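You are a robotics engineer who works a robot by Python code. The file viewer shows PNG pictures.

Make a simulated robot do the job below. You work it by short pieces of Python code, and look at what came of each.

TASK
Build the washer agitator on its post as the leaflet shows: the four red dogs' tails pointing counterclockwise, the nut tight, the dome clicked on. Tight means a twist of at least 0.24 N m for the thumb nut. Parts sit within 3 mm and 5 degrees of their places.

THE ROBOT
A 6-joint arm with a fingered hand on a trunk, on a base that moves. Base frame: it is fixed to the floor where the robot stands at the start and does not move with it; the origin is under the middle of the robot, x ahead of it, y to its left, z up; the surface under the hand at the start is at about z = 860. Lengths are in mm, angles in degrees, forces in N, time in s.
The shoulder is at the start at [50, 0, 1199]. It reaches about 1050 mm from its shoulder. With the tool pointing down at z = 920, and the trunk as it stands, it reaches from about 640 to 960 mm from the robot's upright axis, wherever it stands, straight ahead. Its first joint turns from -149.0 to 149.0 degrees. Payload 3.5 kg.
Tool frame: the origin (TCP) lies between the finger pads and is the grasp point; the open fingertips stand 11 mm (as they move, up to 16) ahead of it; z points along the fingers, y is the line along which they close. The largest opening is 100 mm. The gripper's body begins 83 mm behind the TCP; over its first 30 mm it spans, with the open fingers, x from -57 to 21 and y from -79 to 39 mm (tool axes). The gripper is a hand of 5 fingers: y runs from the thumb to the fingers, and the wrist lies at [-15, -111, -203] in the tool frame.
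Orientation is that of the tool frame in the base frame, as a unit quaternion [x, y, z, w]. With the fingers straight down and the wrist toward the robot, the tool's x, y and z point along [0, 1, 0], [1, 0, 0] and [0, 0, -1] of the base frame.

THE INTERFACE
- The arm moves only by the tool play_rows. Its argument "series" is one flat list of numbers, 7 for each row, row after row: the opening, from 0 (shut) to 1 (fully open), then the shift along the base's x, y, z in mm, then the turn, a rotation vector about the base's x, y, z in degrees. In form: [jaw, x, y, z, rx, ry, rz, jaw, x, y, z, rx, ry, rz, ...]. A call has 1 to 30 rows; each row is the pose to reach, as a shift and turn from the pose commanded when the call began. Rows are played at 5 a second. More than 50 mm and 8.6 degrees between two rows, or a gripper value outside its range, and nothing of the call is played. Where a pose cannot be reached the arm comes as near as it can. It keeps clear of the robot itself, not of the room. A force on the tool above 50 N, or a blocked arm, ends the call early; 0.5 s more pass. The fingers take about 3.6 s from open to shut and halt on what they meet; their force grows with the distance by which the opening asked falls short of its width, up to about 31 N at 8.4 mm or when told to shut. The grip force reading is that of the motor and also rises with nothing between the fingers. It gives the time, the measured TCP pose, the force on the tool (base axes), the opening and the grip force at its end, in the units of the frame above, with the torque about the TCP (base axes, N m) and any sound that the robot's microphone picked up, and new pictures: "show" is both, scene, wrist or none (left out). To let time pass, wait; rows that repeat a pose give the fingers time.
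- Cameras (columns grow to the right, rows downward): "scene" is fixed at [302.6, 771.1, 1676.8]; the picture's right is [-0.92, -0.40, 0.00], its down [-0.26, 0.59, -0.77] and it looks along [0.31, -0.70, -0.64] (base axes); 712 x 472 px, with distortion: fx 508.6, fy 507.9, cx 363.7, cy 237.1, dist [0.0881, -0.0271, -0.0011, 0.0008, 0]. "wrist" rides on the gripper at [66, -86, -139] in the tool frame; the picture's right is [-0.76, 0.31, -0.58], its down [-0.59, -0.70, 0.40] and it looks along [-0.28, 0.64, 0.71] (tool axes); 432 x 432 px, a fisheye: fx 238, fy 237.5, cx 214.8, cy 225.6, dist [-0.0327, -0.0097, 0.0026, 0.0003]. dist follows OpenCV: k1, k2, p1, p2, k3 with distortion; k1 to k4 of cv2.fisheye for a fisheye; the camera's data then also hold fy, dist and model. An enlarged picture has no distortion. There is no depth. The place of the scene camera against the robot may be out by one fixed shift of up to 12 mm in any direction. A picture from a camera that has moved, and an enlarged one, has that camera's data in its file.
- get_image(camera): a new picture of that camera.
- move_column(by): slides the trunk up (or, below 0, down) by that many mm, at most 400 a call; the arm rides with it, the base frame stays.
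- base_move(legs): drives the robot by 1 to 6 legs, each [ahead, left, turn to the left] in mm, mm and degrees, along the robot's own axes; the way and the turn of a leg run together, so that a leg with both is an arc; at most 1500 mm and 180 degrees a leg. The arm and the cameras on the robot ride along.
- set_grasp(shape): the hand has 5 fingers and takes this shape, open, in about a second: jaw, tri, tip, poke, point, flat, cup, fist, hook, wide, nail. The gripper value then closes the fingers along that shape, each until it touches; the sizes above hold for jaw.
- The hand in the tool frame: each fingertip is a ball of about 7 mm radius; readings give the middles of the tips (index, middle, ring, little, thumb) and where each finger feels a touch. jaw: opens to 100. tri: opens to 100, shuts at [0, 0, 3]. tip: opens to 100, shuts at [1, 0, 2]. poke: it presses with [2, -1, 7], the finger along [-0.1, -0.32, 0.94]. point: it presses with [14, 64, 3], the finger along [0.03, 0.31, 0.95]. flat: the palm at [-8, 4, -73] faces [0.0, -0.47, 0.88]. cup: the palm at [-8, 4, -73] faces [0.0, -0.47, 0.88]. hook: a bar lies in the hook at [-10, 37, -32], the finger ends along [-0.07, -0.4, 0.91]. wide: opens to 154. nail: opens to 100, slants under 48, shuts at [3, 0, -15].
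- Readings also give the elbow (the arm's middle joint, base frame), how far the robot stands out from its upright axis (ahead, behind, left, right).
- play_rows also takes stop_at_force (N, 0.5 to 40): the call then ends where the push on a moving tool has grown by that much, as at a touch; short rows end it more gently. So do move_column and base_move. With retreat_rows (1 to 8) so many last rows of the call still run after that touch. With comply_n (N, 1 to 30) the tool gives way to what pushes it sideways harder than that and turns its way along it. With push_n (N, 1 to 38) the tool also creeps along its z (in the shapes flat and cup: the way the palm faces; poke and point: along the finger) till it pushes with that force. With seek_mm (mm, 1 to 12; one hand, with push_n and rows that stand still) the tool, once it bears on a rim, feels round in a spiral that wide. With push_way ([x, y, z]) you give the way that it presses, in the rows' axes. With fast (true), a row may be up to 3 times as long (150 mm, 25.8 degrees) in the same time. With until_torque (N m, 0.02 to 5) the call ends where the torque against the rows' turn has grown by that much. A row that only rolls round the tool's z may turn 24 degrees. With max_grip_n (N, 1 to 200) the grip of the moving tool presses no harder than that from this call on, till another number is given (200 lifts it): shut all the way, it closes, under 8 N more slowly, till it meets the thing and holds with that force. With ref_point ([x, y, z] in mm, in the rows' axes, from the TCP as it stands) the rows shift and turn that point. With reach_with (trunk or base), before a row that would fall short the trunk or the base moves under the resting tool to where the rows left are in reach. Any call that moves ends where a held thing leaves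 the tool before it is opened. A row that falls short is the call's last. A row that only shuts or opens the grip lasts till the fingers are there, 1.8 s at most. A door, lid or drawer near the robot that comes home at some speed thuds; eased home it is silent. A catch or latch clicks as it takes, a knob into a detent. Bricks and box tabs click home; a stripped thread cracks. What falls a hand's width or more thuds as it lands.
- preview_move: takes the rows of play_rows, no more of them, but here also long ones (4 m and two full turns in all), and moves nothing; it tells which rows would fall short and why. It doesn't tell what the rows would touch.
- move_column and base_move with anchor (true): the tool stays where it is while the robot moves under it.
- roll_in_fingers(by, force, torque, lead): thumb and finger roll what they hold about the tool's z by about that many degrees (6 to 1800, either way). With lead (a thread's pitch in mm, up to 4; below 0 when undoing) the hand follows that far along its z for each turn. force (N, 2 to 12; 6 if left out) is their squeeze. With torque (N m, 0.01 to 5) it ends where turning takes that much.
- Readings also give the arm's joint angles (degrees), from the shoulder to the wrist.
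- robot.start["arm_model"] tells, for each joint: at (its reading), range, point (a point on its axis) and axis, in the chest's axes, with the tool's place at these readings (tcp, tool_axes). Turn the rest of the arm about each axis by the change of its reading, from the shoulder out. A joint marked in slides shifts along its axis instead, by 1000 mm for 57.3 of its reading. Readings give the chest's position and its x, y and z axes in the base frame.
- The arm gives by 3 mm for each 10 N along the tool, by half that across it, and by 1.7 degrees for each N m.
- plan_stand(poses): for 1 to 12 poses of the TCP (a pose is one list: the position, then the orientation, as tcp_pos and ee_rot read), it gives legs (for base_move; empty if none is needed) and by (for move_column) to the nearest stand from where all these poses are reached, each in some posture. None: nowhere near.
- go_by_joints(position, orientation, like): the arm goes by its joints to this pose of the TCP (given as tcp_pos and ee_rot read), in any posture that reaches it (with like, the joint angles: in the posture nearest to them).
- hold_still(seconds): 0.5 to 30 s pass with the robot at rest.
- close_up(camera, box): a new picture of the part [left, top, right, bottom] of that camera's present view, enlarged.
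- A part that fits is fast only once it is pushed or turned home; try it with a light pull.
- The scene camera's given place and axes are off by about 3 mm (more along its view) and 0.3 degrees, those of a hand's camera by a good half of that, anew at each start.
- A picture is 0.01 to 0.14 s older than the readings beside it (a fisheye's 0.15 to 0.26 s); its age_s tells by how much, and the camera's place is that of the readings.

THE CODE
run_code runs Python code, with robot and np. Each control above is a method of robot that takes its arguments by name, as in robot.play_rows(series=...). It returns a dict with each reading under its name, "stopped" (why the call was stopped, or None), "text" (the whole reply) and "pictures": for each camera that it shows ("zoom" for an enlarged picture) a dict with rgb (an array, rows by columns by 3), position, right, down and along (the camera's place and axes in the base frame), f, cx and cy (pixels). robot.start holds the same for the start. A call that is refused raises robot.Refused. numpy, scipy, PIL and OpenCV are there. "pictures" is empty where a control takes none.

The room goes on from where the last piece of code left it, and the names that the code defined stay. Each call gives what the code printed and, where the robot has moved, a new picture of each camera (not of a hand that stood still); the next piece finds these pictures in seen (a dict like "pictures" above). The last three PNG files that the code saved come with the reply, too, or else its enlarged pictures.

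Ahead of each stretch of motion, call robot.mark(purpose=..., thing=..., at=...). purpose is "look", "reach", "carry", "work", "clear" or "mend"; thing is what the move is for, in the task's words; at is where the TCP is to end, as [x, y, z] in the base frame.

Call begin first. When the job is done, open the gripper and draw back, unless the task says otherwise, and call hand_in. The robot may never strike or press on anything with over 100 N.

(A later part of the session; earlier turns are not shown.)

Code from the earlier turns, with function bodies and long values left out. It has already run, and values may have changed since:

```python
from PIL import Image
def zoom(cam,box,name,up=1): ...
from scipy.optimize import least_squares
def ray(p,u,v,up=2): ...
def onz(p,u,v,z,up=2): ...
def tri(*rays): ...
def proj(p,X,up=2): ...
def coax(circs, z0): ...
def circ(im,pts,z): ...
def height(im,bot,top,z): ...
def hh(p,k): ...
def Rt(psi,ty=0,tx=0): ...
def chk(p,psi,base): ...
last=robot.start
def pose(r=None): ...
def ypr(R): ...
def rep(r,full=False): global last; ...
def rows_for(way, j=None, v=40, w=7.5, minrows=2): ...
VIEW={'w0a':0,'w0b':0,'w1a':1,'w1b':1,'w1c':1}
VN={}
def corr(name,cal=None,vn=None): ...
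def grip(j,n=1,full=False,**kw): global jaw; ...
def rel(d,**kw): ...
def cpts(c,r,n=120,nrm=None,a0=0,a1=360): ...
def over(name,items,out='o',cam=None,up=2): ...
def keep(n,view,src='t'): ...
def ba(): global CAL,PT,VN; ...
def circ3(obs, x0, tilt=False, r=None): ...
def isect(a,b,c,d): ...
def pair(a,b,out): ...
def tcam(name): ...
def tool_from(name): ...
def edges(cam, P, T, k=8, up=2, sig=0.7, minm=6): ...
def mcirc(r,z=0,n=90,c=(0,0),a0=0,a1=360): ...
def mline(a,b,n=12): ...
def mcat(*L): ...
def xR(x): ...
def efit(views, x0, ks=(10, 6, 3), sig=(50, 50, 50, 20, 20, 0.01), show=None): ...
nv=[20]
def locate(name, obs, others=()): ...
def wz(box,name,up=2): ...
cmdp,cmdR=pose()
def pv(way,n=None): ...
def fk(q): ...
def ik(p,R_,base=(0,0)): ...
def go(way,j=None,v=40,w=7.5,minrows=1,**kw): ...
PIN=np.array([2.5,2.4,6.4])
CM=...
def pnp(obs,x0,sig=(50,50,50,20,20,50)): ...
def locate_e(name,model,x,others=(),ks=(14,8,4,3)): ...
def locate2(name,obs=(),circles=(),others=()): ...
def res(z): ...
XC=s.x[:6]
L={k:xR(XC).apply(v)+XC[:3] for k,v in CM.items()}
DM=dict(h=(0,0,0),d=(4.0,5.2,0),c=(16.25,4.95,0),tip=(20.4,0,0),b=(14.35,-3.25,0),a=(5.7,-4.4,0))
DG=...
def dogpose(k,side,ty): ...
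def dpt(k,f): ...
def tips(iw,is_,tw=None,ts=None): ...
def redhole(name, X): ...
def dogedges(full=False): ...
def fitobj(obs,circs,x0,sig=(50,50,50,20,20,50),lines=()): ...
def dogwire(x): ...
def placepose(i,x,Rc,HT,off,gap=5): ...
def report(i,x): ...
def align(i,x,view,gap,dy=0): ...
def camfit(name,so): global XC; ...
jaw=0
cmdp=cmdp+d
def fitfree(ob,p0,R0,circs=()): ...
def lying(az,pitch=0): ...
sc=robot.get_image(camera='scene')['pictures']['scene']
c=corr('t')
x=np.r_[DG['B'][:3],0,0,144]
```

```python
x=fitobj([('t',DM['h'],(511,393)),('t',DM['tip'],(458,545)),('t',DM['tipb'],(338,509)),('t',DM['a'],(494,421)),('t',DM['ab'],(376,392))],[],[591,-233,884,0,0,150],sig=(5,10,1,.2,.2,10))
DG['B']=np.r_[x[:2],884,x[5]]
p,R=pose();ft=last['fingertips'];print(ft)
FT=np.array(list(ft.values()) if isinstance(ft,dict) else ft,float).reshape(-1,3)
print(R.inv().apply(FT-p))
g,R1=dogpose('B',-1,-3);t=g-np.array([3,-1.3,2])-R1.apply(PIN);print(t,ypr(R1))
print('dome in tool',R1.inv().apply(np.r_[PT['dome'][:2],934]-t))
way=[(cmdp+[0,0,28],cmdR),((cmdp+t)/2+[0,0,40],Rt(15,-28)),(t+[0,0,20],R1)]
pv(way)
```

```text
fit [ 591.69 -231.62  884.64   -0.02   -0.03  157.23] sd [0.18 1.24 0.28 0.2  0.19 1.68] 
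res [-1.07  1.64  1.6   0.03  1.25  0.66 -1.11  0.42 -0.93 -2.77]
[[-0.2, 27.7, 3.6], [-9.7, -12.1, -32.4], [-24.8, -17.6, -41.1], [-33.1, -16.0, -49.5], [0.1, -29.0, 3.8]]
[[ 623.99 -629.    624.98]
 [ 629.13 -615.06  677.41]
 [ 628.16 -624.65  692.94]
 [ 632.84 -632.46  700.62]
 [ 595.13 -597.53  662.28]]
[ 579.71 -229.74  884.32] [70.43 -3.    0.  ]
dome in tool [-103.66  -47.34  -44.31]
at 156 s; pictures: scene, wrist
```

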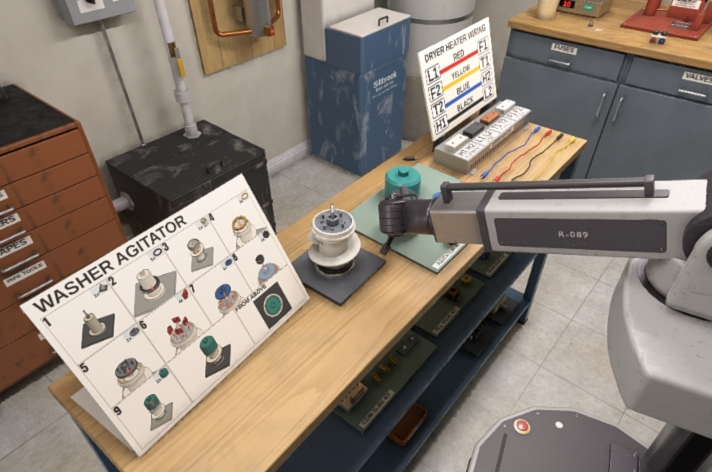

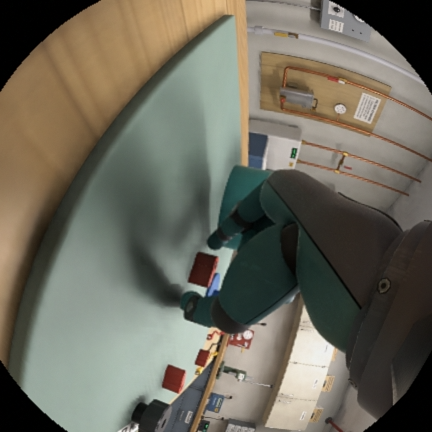

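```python
print(pv(way))
robot.mark(purpose='mend',thing='red dog',at=t.tolist())
Y=rows_for(way,None,30,7.5,1);print(len(Y))
Y[:,0]=np.where(np.arange(len(Y))<4,.42,.26)
tx=robot.preview_move(series=Y.ravel().tolist())['text'];print(tx)
if 'every row is in reach' in tx:
    r=robot.play_rows(series=Y.ravel().tolist());rep(r);cmdp,cmdR=way[-1];jaw=.26
    zoom('scene',[390,190,440,223],'s',2);wz([155,235,245,325],'t')
```

```text
would fall short: row 2, 3 (row 2: joint 3 at its end (1 is at the shoulder); short by 9.0 mm and 30.0 degrees; another posture of the arm reaches the last pose; with reach_with the robot looks for a place from which the rows are in reach)
19
would fall short: row 6, 7, 8, 9, 10, 11, 12, 13, 14, 15, 16, 17, 18 (row 6: joint 3 at its end (1 is at the shoulder); short by 2.0 mm and 5.0 degrees; another posture of the arm reaches the last pose; with reach_with the robot looks for a place from which the rows are in reach)
fingertips at the last pose, as now bent (base frame): [[590.0, -204.0, 899.0], [584.0, -244.0, 936.0], [596.0, -254.0, 945.0], [604.0, -256.0, 955.0], [571.0, -258.0, 900.0]]
at 156 s; pictures: scene, wrist
```

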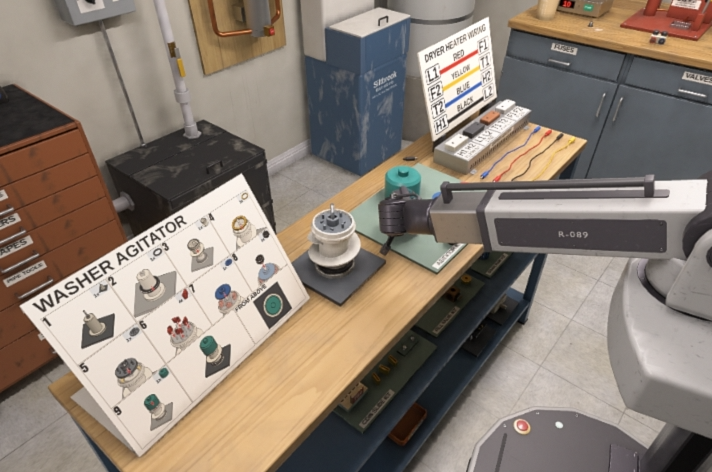

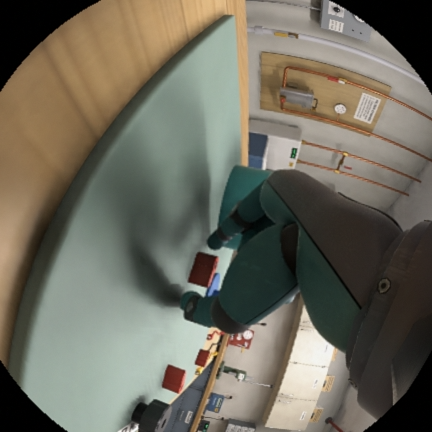

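```python
SH=np.array([53,0,1199.])
def wd(p,R): return np.linalg.norm(np.array(p)+R.apply([-15,-111,-203.])-SH)
print(last['joint angles'])
for ty in (-52,-40,-30,-20,-10,0,10,20):
    print(ty,[int(wd([585,-225,910],Rt(ps,ty))) for ps in range(-30,80,15)])
for tx in (-20,-10,10,20):
    print('tx',tx,[int(wd([585,-225,910],Rt(ps,-25,tx))) for ps in range(-30,80,15)])
```

```text
[3.8, 70.8, 0.0, 4.6, -65.3, -69.0, 35.7]
-52 [534, 490, 453, 428, 419, 426, 450, 486]
-40 [514, 479, 451, 435, 434, 447, 472, 506]
-30 [500, 473, 455, 448, 453, 471, 497, 530]
-20 [488, 471, 463, 466, 478, 500, 527, 558]
-10 [479, 472, 475, 488, 507, 532, 560, 590]
0 [473, 478, 492, 512, 538, 566, 595, 623]
10 [471, 487, 511, 539, 570, 601, 631, 657]
20 [473, 499, 532, 567, 602, 636, 666, 690]
tx -20 [441, 424, 423, 438, 468, 507, 551, 597]
tx -10 [464, 444, 436, 443, 462, 492, 529, 569]
tx 10 [527, 505, 487, 478, 477, 485, 501, 523]
tx 20 [565, 542, 522, 506, 496, 493, 497, 507]
at 156 s; pictures: none, as the robot has not moved
```

```python
def play(way,jaws=None,v=30,w=7.5,**kw):
    global cmdp,cmdR,jaw
    Y=rows_for(way,None,v,w,1)
    if jaws is not None:
        for k0,jv in jaws: Y[k0:,0]=jv
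    tx=robot.preview_move(series=Y.ravel().tolist())['text']
    if 'every row is in reach' not in tx: raise RuntimeError(tx)
    r=robot.play_rows(series=Y.ravel().tolist(),**kw);rep(r);jaw=Y[-1,0]
    if r['stopped']: cmdp,cmdR=pose()
    else: cmdp,cmdR=np.array(way[-1][0],float),way[-1][1]
    return r
way=[(cmdp+[0,0,28],cmdR),([597,-225,912],Rt(-10,-20,6)),([590,-227,910],Rt(22,-5,2)),(t+[0,0,20],R1)]
robot.mark(purpose='mend',thing='red dog',at=t.tolist())
play(way,[(4,.26)])
zoom('scene',[390,190,440,223],'s',2);wz([155,235,245,325],'t');
```

```text
t 161.0 p [ 581.3 -229.5  903.9] ypr [70.42 -2.9  -0.04] F [-0.3  1.1  0. ] T [0.02 0.   0.02] w 29.7 g 0.1 stop None {"joints allow a turn about the tool's z of": [70.0, -70.0]}
s {'f': 7264.6, 'cx': -374.9, 'cy': 673.9, 'rgb': (475, 712, 3)}
t {'f': 1027.5, 'cx': 287.4, 'cy': -40.8, 'rgb': (432, 432, 3)}
at 161 s; pictures: scene, wrist, s.png, t.png
```

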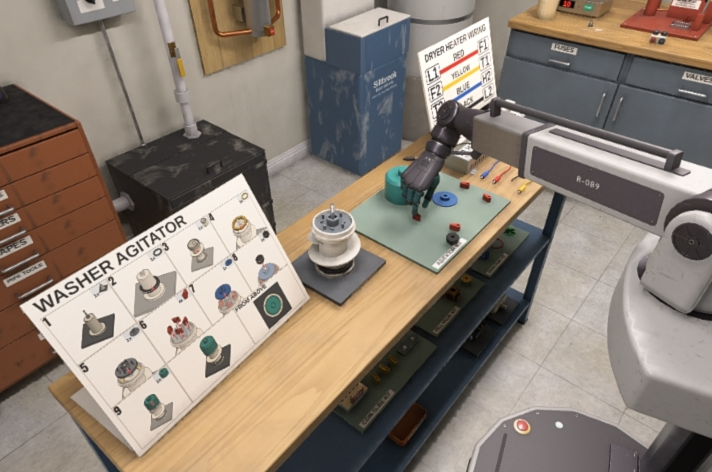

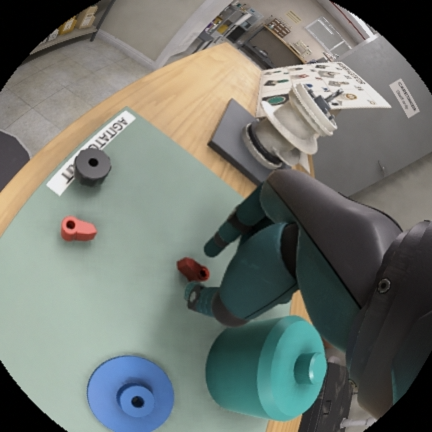

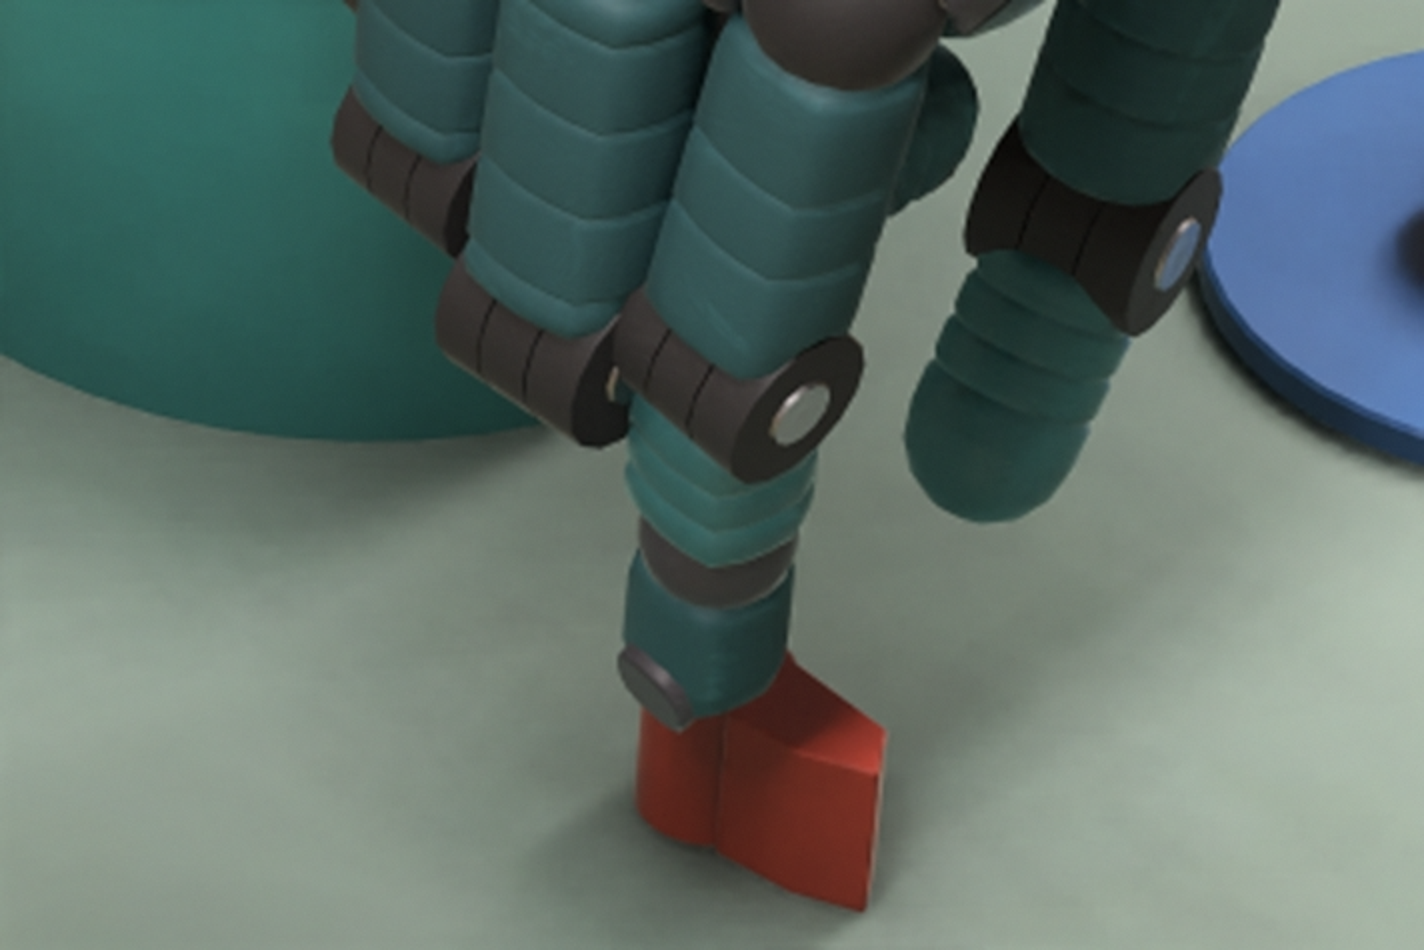

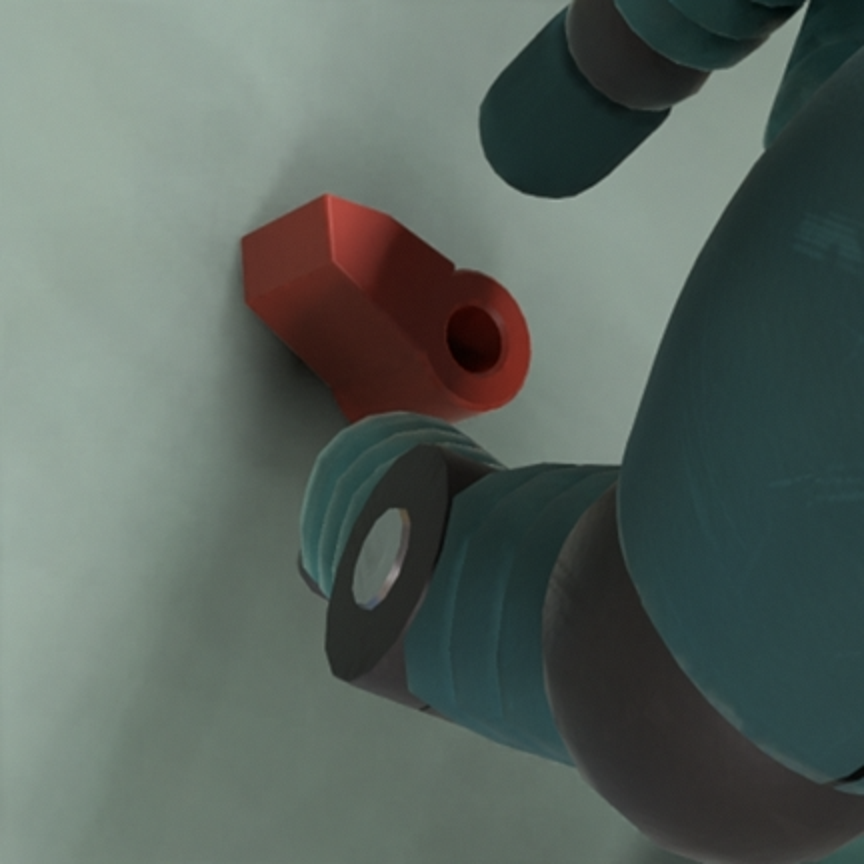

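```python
SO={'tip':(877,772),'tipb':(866,911),'c':(886,731),'ab':(715,848)}
TO={'h':(475,339),'tip':(328,195),'c':(334,260),'b':(390,216),'a':(454,267),'tipb':(241,239),'cb':(245,303)}
def dogview(SO,TO,x0,s='s',t='t',sig=(10,10,.2,.05,.05,20)):
    nv[0]+=1;v=nv[0];VIEW[t]=v;cs=corr(s);x0=np.array(x0,float)
    def res(y):
        x,e=y[:6],y[6:];R_=xR(x);ct=corr(t,None,{v:e});o=[]
        for k,q in SO.items(): o+=list(proj(cs,R_.apply(DM[k])+x[:3])[0]-q)
        for k,q in TO.items(): o+=list(proj(ct,R_.apply(DM[k])+x[:3])[0]-q)
        return np.r_[np.array(o)/1.5,(x-x0)/sig,e/np.r_[[1.]*3,[.15]*3]]
    s_=least_squares(res,np.r_[x0,np.zeros(6)]);VN[v]=s_.x[6:];print('x',s_.x[:6],'view',s_.x[6:],'\nres',s_.fun[:-12]*1.5);return s_.x[:6]
x=dogview(SO,TO,np.r_[DG['B'][:3],0,0,DG['B'][3]])
DG['B']=np.r_[x[:2],884,x[5]]
m=tips((550,128),(706,635),(385,500),(995,435))
g,R1=dogpose('B',-1,-3);print(g,ypr(R1))
```

```text
x [ 592.83 -226.79  884.02   -0.01    0.01  151.21] view [ 0.37 -1.34  1.02 -0.05 -0.15 -0.05] 
res [-0.21  0.09 -2.58  1.59  1.97 -2.6   0.78  1.34  2.    1.19  0.12 -0.77 -2.33  2.21 -3.83 -3.27  2.2   0.67  1.98 -0.36  0.23  0.47]
OFF [ 3.16 -3.15  2.01] [70.33 -2.97 -0.27]
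I [ 589.44 -210.59  898.9 ] [ 0.16 -0.03  0.1 ] [ 1.71 23.17  7.47]
T [ 575.18 -248.13  899.29] [ 0.55 -0.09  0.32] [  2.47 -16.97   6.85]
mid [ 582.31 -229.36  899.09] by PIN [ 581.65 -229.88  899.83]
[ 583.04 -222.18  879.8 ] [64.41 -3.    0.  ]
at 161 s; pictures: none, as the robot has not moved
```

```python
def pinch_to(m,g,R1):
    p,R_=tool_from('t');Q=R1*cmdR.inv()
    return cmdp+g-(p+Q.apply(m-p))
t=pinch_to(m,g,R1)-R1.apply([0,1.5,0]);print(t)
robot.mark(purpose='reach',thing='red dog',at=t.tolist())
go([(t+[0,-1,12],R1),(t,R1)],v=10,minrows=2)
zoom('scene',[395,197,440,227],'s',2);wz([165,235,245,315],'t');
```

```text
[ 579.42 -223.94  885.03]
t 162.4 p [ 582.5 -223.   882.9] ypr [64.46 -2.9  -0.19] F [ 0.6 -0.2 -0.6] T [ 0.   -0.01  0.  ] w 29.7 g 0.0 stop None {"joints allow a turn about the tool's z of": [70.0, -80.0]}
s {'f': 8054.6, 'cx': -493.9, 'cy': 634.4, 'rgb': (475, 712, 3)}
t {'f': 1183.1, 'cx': 268.9, 'cy': -46.9, 'rgb': (432, 432, 3)}
at 162 s; pictures: scene, wrist, s.png, t.png
```

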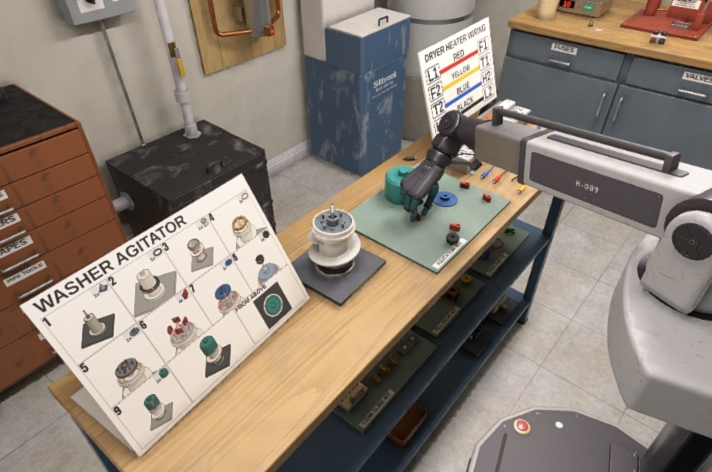

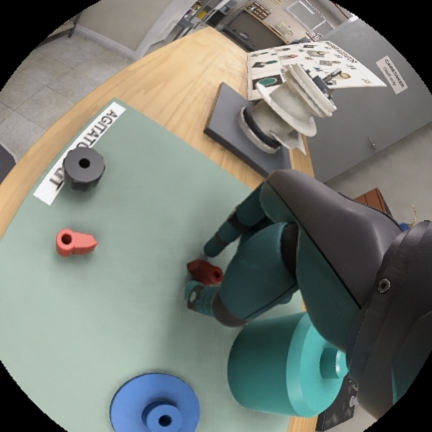

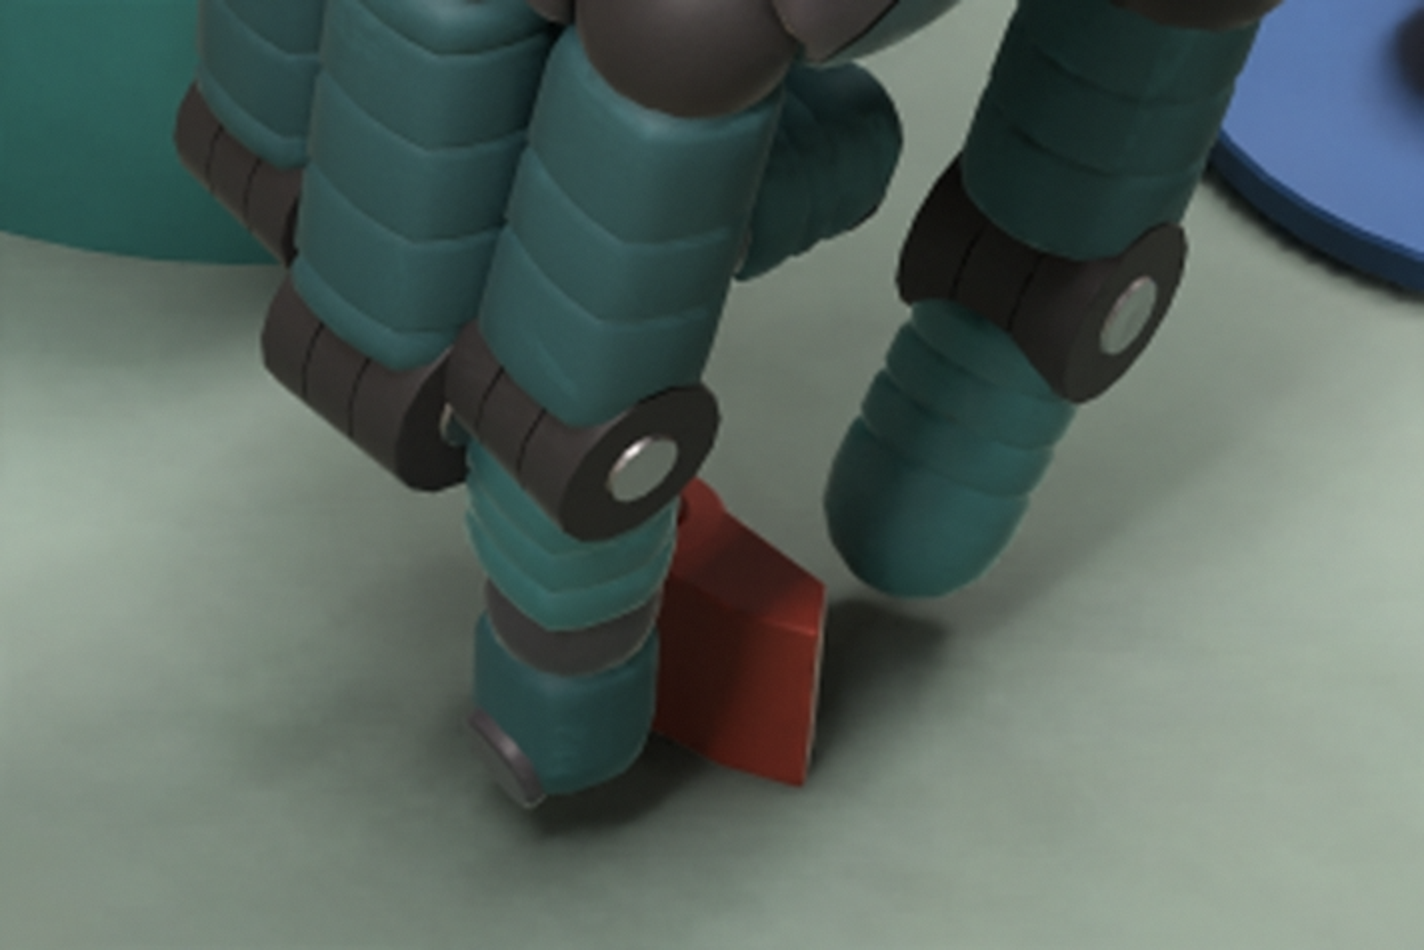

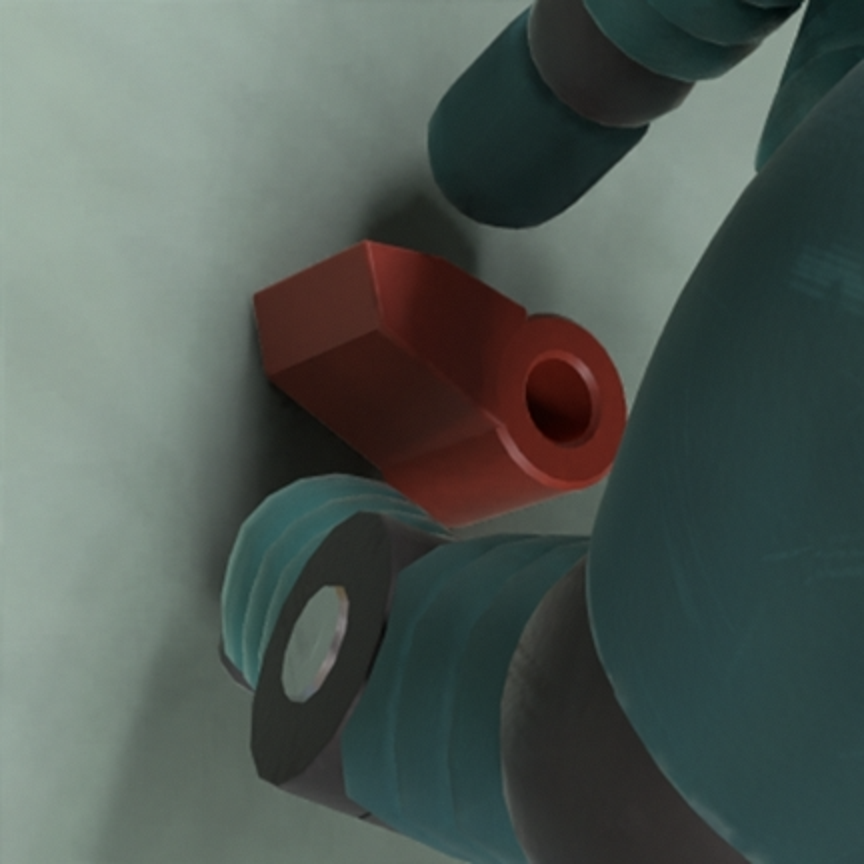

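```python
SO={'tip':(815,632),'tipb':(804,786),'c':(825,585)}
TO={'h':(562,397),'tip':(366,240),'c':(380,329),'b':(442,260),'a':(526,316),'d':(499,428),'tipb':(252,296),'cb':(265,374)}
x=dogview(SO,TO,np.r_[DG['B'][:3],0,0,DG['B'][3]])
m=tips((509,148),(565,703),(320,575),(924,500))
print('mid in dog',xR(x).inv().apply(m-x[:3]))
```

```text
x [ 592.83 -226.56  883.98    0.01    0.02  151.49] view [ 0.19 -1.08  1.77 -0.13 -0.15 -0.01] 
res [ 0.58 -0.01 -3.23  1.8   2.59 -1.5   0.41  4.65  0.3   1.58  0.42 -1.   -4.46 -4.8   1.61 -2.89  0.54 -0.52  1.24 -0.37  0.21  3.51]
OFF [ 3.33 -2.5   2.8 ] [64.2  -2.91 -0.  ]
I [ 591.45 -204.95  880.04] [-0.09  0.02 -0.06] [ 1.91 23.14  7.7 ]
T [ 573.25 -240.67  880.77] [ 0.29 -0.06  0.18] [  2.72 -16.94   6.92]
mid [ 582.35 -222.81  880.4 ] by PIN [ 581.84 -223.34  881.3 ]
mid in dog [10.99  1.71 -3.58]
at 162 s; pictures: none, as the robot has not moved
```

```python
print(last['fingertips'])
r=robot.play_rows(series=[0,0,0,-.7,0,0,0]*2,max_grip_n=6);rep(r);jaw=0;cmdp=cmdp+[0,0,-.7];print(r['fingertips'])
zoom('scene',[395,197,440,227],'s',2);wz([165,235,245,315],'t');
```

```text
[[0.7, 19.9, 2.5], [-9.7, -12.1, -32.4], [-24.8, -17.6, -41.1], [-34.3, -16.1, -48.9], [0.7, -21.2, 2.8]]
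t 164.5 p [ 579.9 -224.8  882.6] ypr [64.46 -2.9  -0.19] F [ 0.6 -0.1 -0.1] T [0. 0. 0.] w 6.5 g 6.3 stop None {'touch': [[0.7, 7.2, 3.5], None, None, None, [0.3, -0.2, 3.2]], "joints allow a turn about the tool's z of": [70.0, -80.0]}
[[1.0, 13.0, 3.5], [-9.1, -12.7, -36.0], [-22.7, -18.6, -48.3], [-32.5, -17.4, -57.6], [1.3, -7.0, 2.4]]
s {'f': 8054.6, 'cx': -493.9, 'cy': 634.4, 'rgb': (475, 712, 3)}
t {'f': 1183.1, 'cx': 268.9, 'cy': -46.9, 'rgb': (432, 432, 3)}
at 164 s; pictures: scene, wrist, s.png, t.png
```

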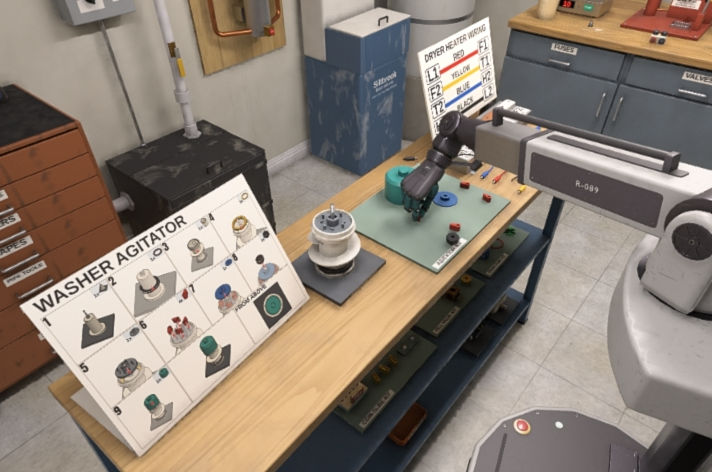

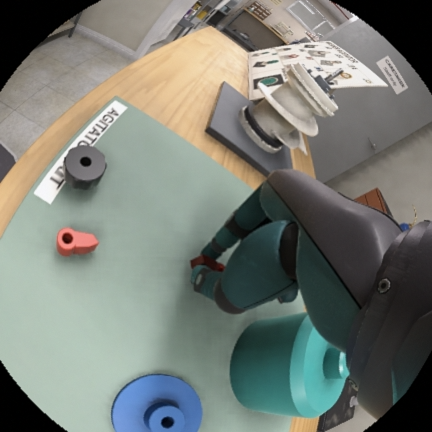

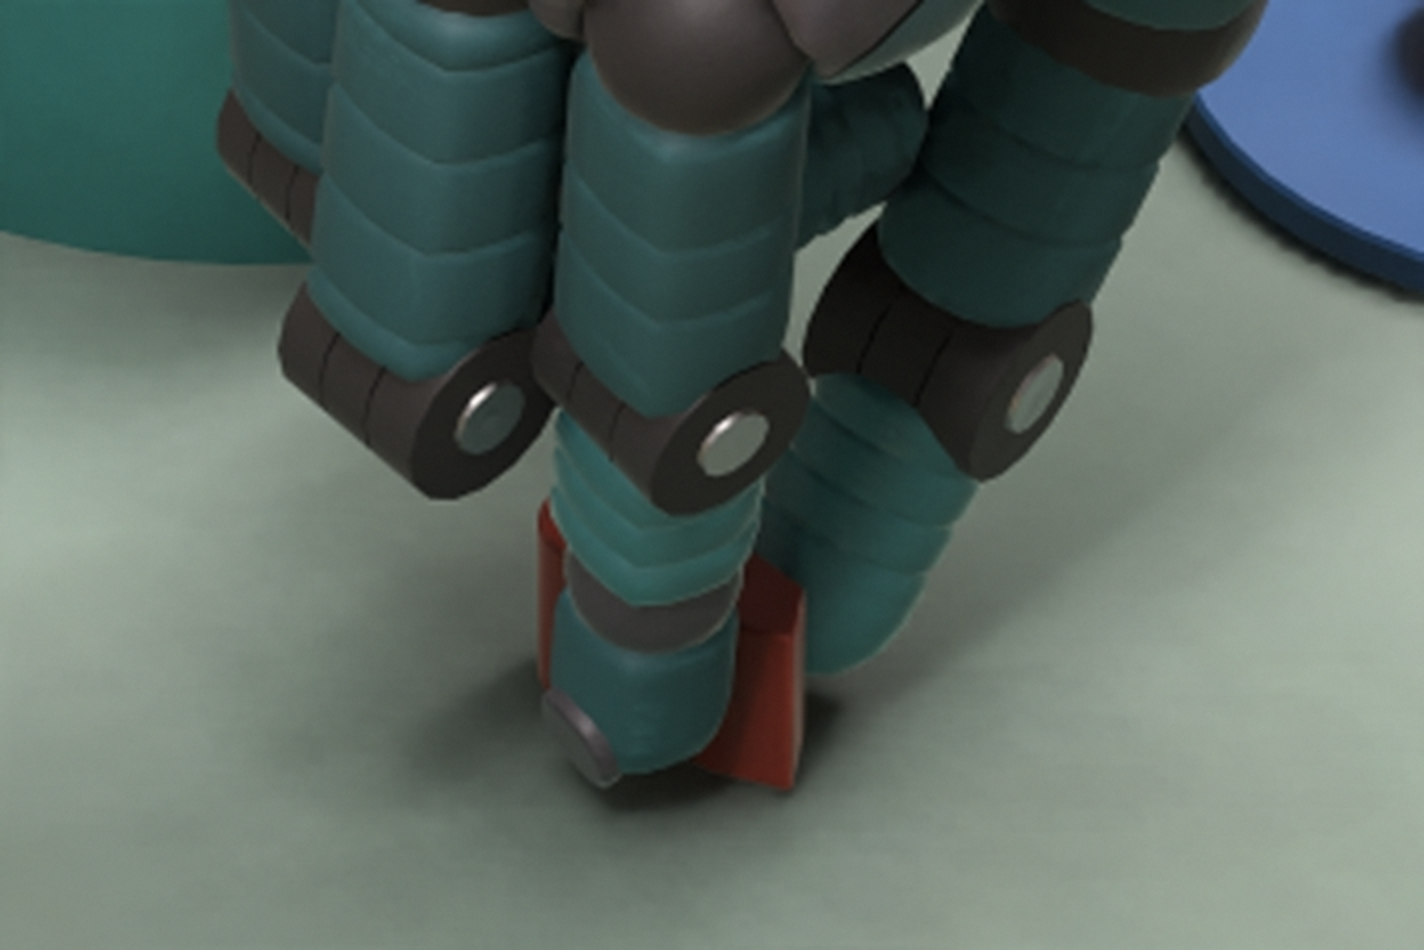

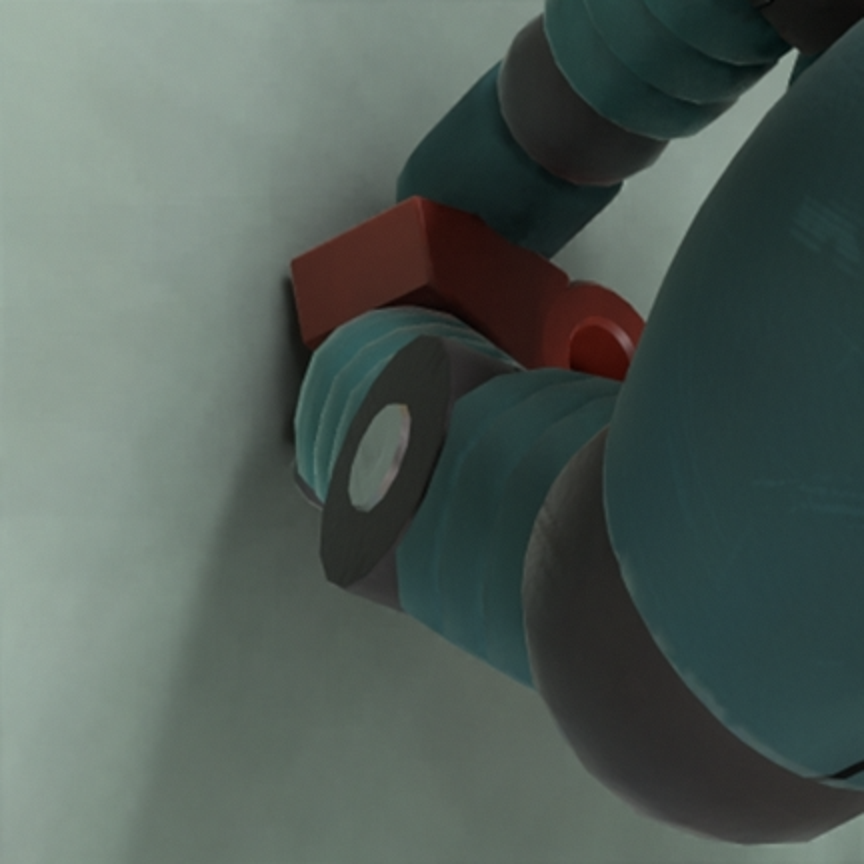

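```python
SO={'tip':(792,629),'tipb':(791,790),'c':(803,590)}
TO={'h':(603,354),'tip':(417,196),'c':(431,285),'a':(569,281),'tipb':(290,262),'cb':(305,345)}
x=dogview(SO,TO,x,sig=(10,10,2,10,10,20))
p,R_=tool_from('t');HT=R_.inv().apply(x[:3]-p);print('HT',HT,'off',p-cmdp)
zoom('scene',[312,206,354,234],'c',2)
over('c',[np.array([L[k] for k in CM])],'o')
print(CM,XC)
```

```text
x [ 594.22 -224.32  883.99   -2.17    3.59  151.89] view [-0.27 -1.58  1.76  0.02 -0.04 -0.06] 
res [-0.43  6.07  0.07 -0.49  0.2  -5.21  2.17  7.18 -1.5   3.08  1.38 -0.63 -0.3  -7.28 -0.52 -0.35 -1.11 -2.04]
HT [-9.73  7.65  1.46] off [ 2.66 -2.99  0.65]
c {'f': 8207.0, 'cx': 851.1, 'cy': 513.1, 'rgb': (475, 712, 3)}
{'h0': (7.78, 7.78, 0), 'h1': (7.78, -7.78, 0), 'h2': (-7.78, -7.78, 0), 'h3': (-7.78, 7.78, 0), 'pin0': (26.9, 0, -5.3), 'pin1': (0, 26.9, -5.3), 'pin2': (-26.9, 0, -5.3), 'pin3': (0, -26.9, -5.3)} [ 698.72   20.45 1013.47   -0.07   -0.24  -12.02]
at 164 s; pictures: c.png, o.png
```

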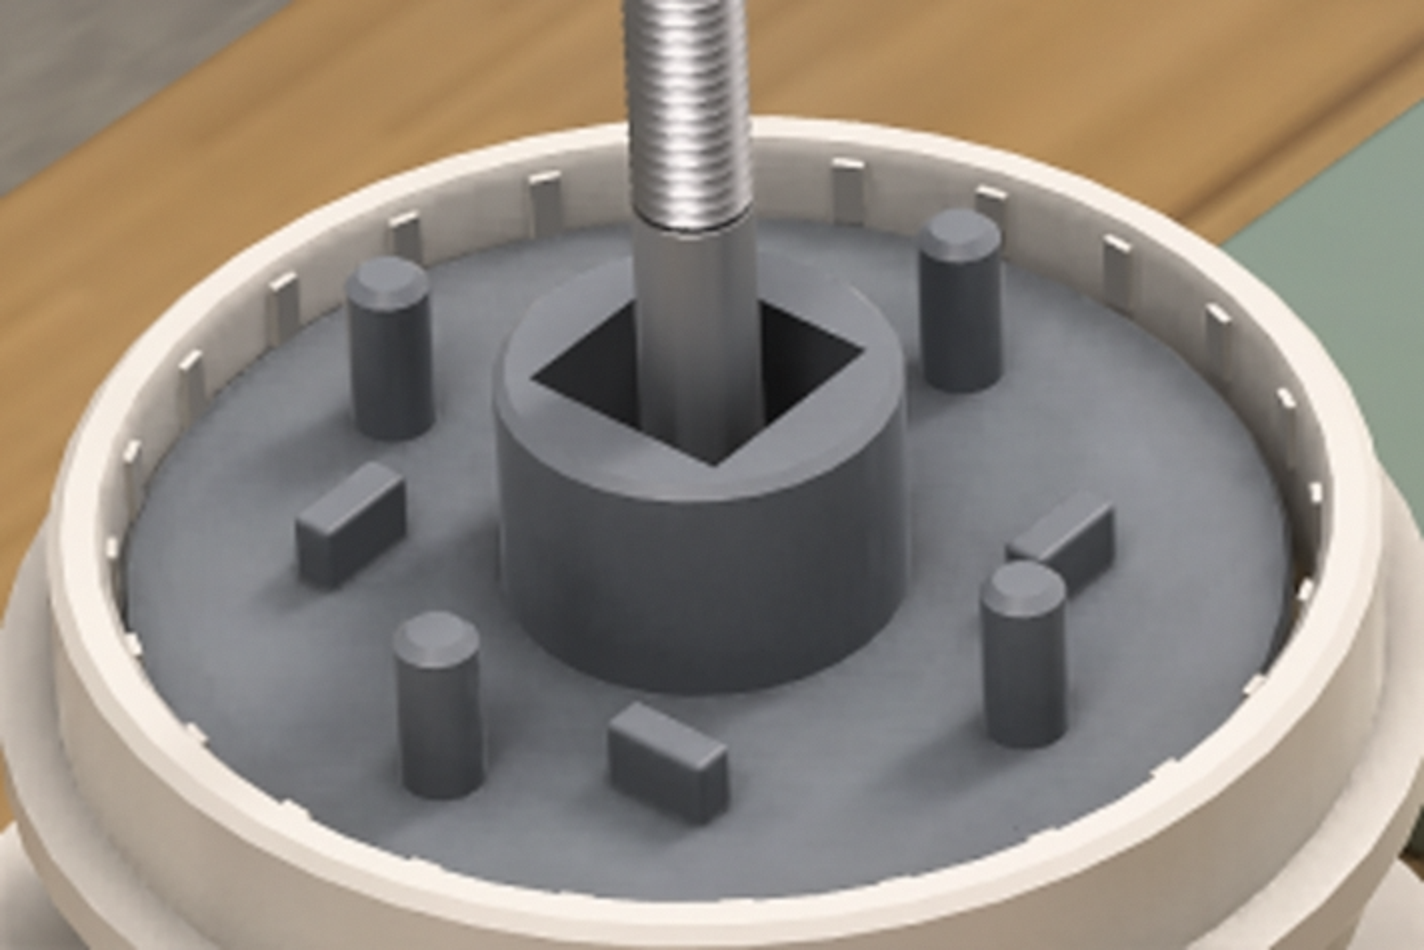

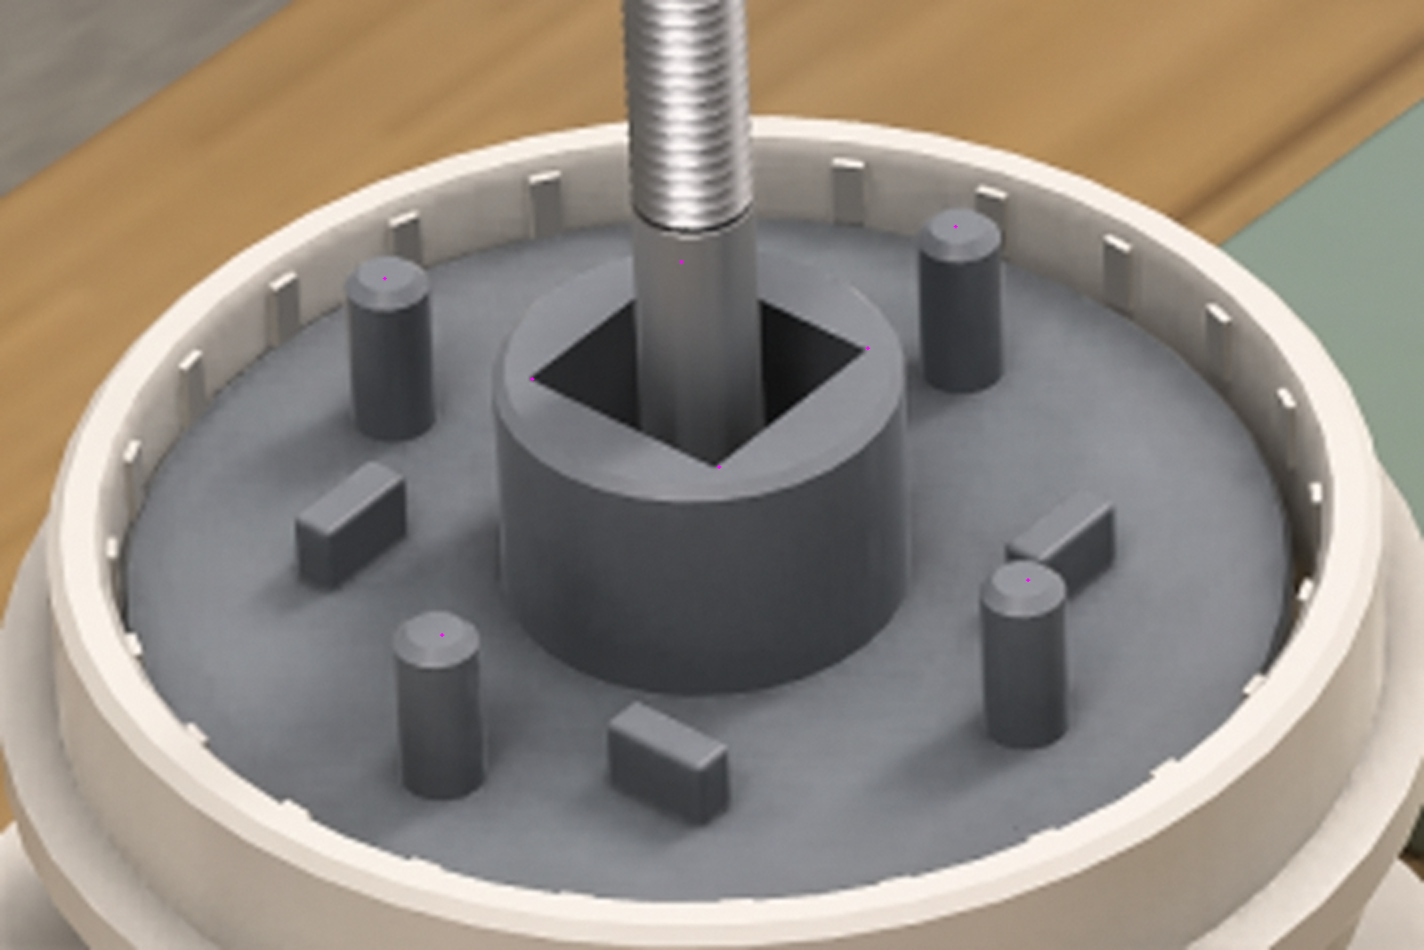

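```python
camfit('c',{'h0':(530,378),'h2':(867,349),'h3':(715,467),'pin0':(387,274),'pin1':(437,631),'pin2':(1023,579),'pin3':(959,226)})
t,R2=placepose(1,x,cmdR,HT,np.array([3,-1.5,2.]),5);print(t,ypr(R2))
robot.mark(purpose='carry',thing='red dog',at=t.tolist())
way=[(cmdp+[0,0,40],cmdR),([640,-60,1075],R2),(t+[0,0,50],R2),(t,R2)]
play(way,v=28)
zoom('scene',[312,208,354,236],'s',2);wz([165,235,245,315],'t');wz([140,250,240,350],'u');
```

```text
pnp [ 698.83   20.38 1013.47   -0.12   -0.19  -12.76] rms 0.94
[ 689.71   45.06 1026.72] [66.14 -5.32 -3.49]
t 168.6 p [ 691.8   47.1 1025.2] ypr [66.   -5.05 -3.29] F [ 0.6  1.2 -0.2] T [ 0.01 -0.01  0.01] w 13.1 g 5.8 stop None {'touch': [[-0.4, 7.9, 2.4], None, None, None, [0.5, 0.5, 3.1]], "joints allow a turn about the tool's z of": [190.0, -70.0]}
s {'f': 8207.0, 'cx': 851.1, 'cy': 481.0, 'rgb': (475, 712, 3)}
t {'f': 1183.1, 'cx': 268.9, 'cy': -46.9, 'rgb': (432, 432, 3)}
u {'f': 850.5, 'cx': 321.4, 'cy': -88.0, 'rgb': (432, 432, 3)}
at 169 s; pictures: scene, wrist, s.png, t.png, u.png
```

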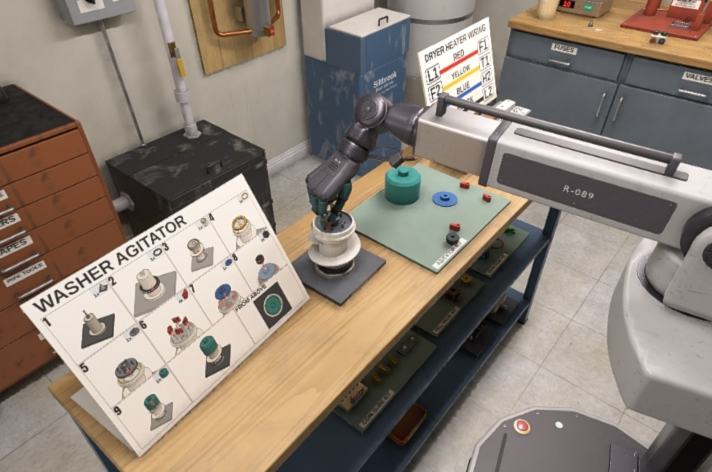

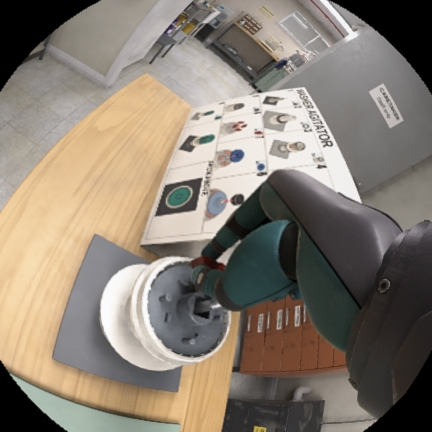

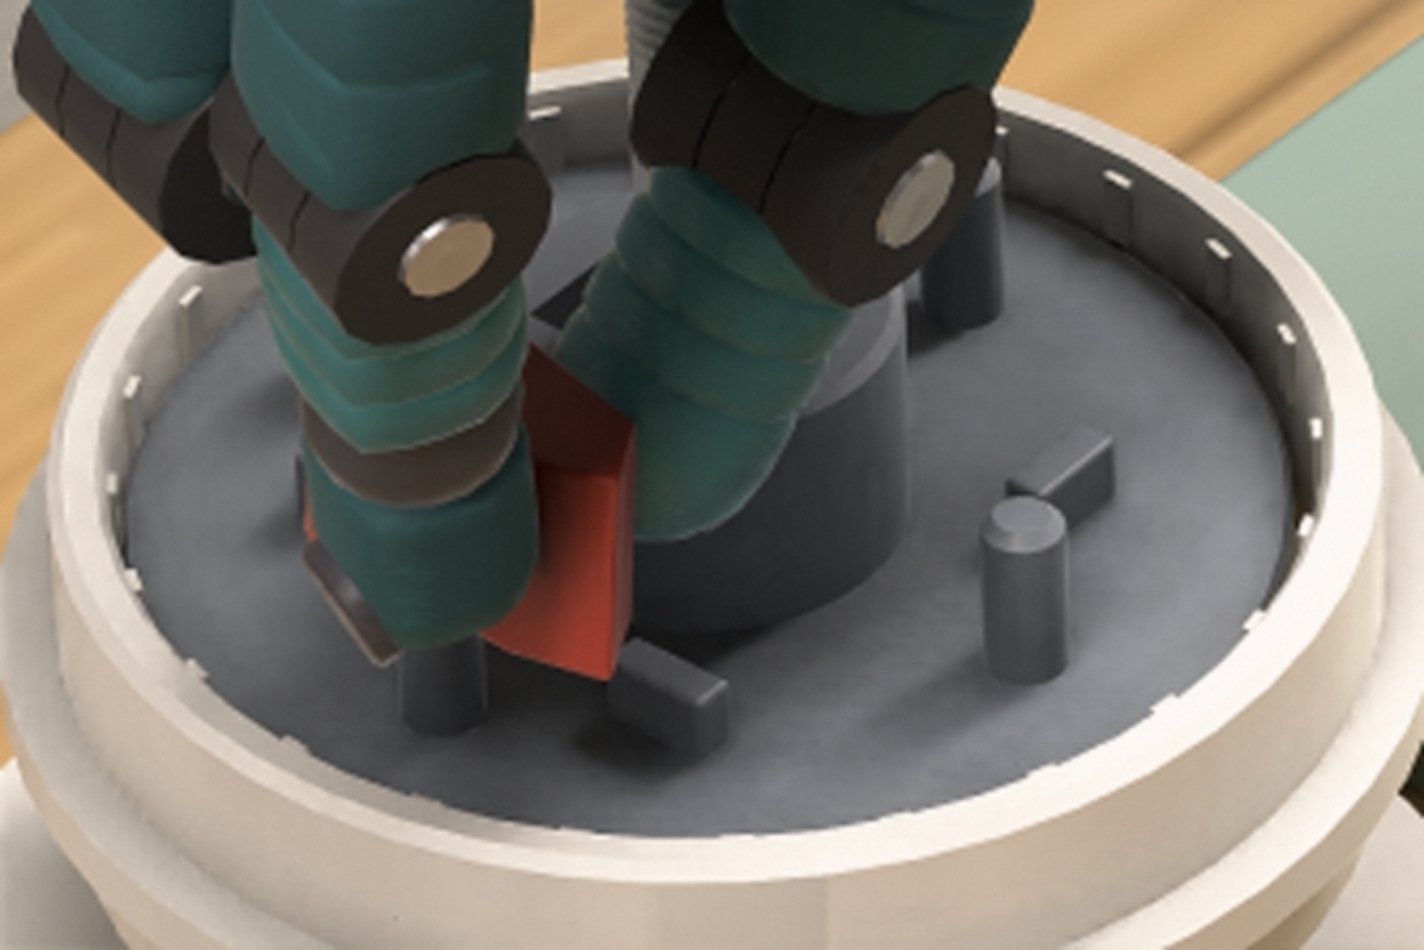

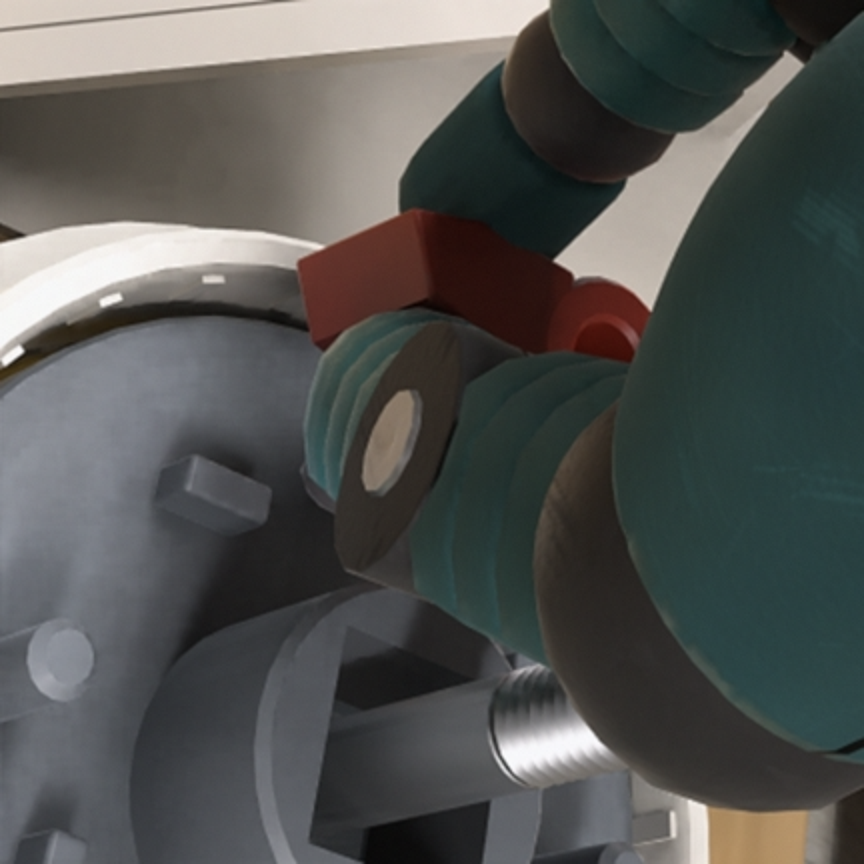

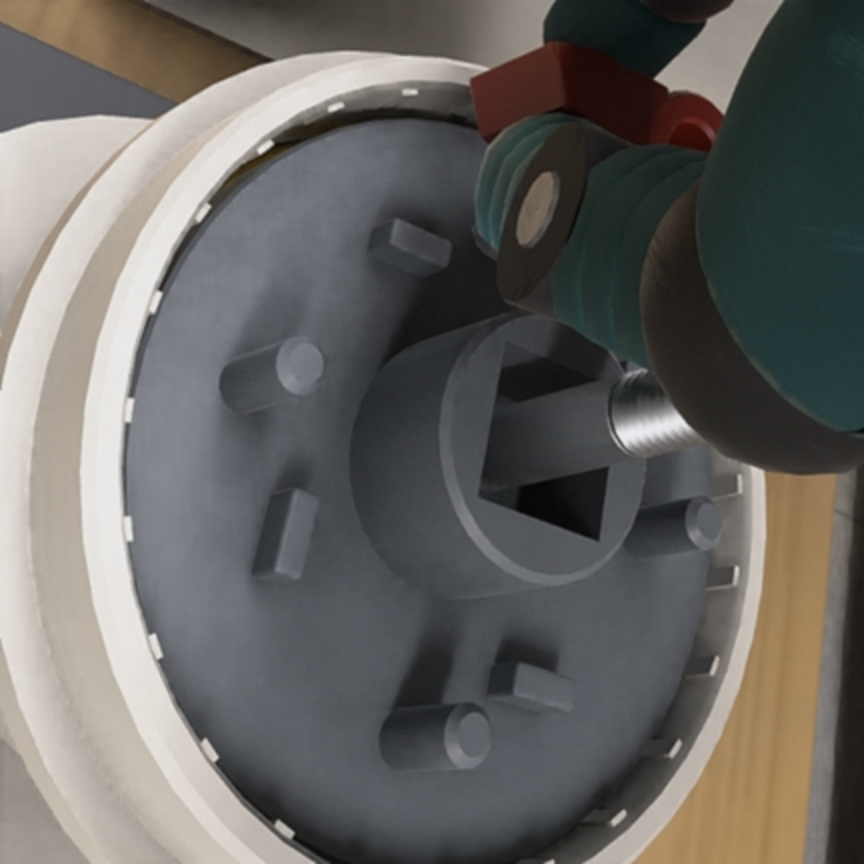

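```python
def bright(name,gam=.6):
    im=np.array(Image.open(name+'.png')).astype(float)/255;Image.fromarray((255*im**gam).astype('uint8')).save(name+'.png')
wz([185,245,230,290],'t2');bright('t2')
zoom('scene',[318,216,339,230],'s2',2);bright('s2',.7)
locate2('u',[('u',L[k],q) for k,q in {'pin2':(306,364),'pin3':(475,737),'pin0':(709,523),'h3':(506,340),'h2':(478,496),'h1':(599,541)}.items()],others=('t','t2'))
```

```text
t2 {'f': 1611.6, 'cx': 266.7, 'cy': -76.2, 'rgb': (432, 432, 3)}
s2 {'f': 8207.0, 'cx': 923.6, 'cy': 464.9, 'rgb': (475, 712, 3)}
view [ 1.71 -0.69  1.73  0.03 -0.26  0.07] [-1.44  0.06 -1.11 -0.92  0.35 -1.19  0.49  1.02  0.91  0.73  1.2   0.27]
at 169 s; pictures: t2.png, s2.png
```

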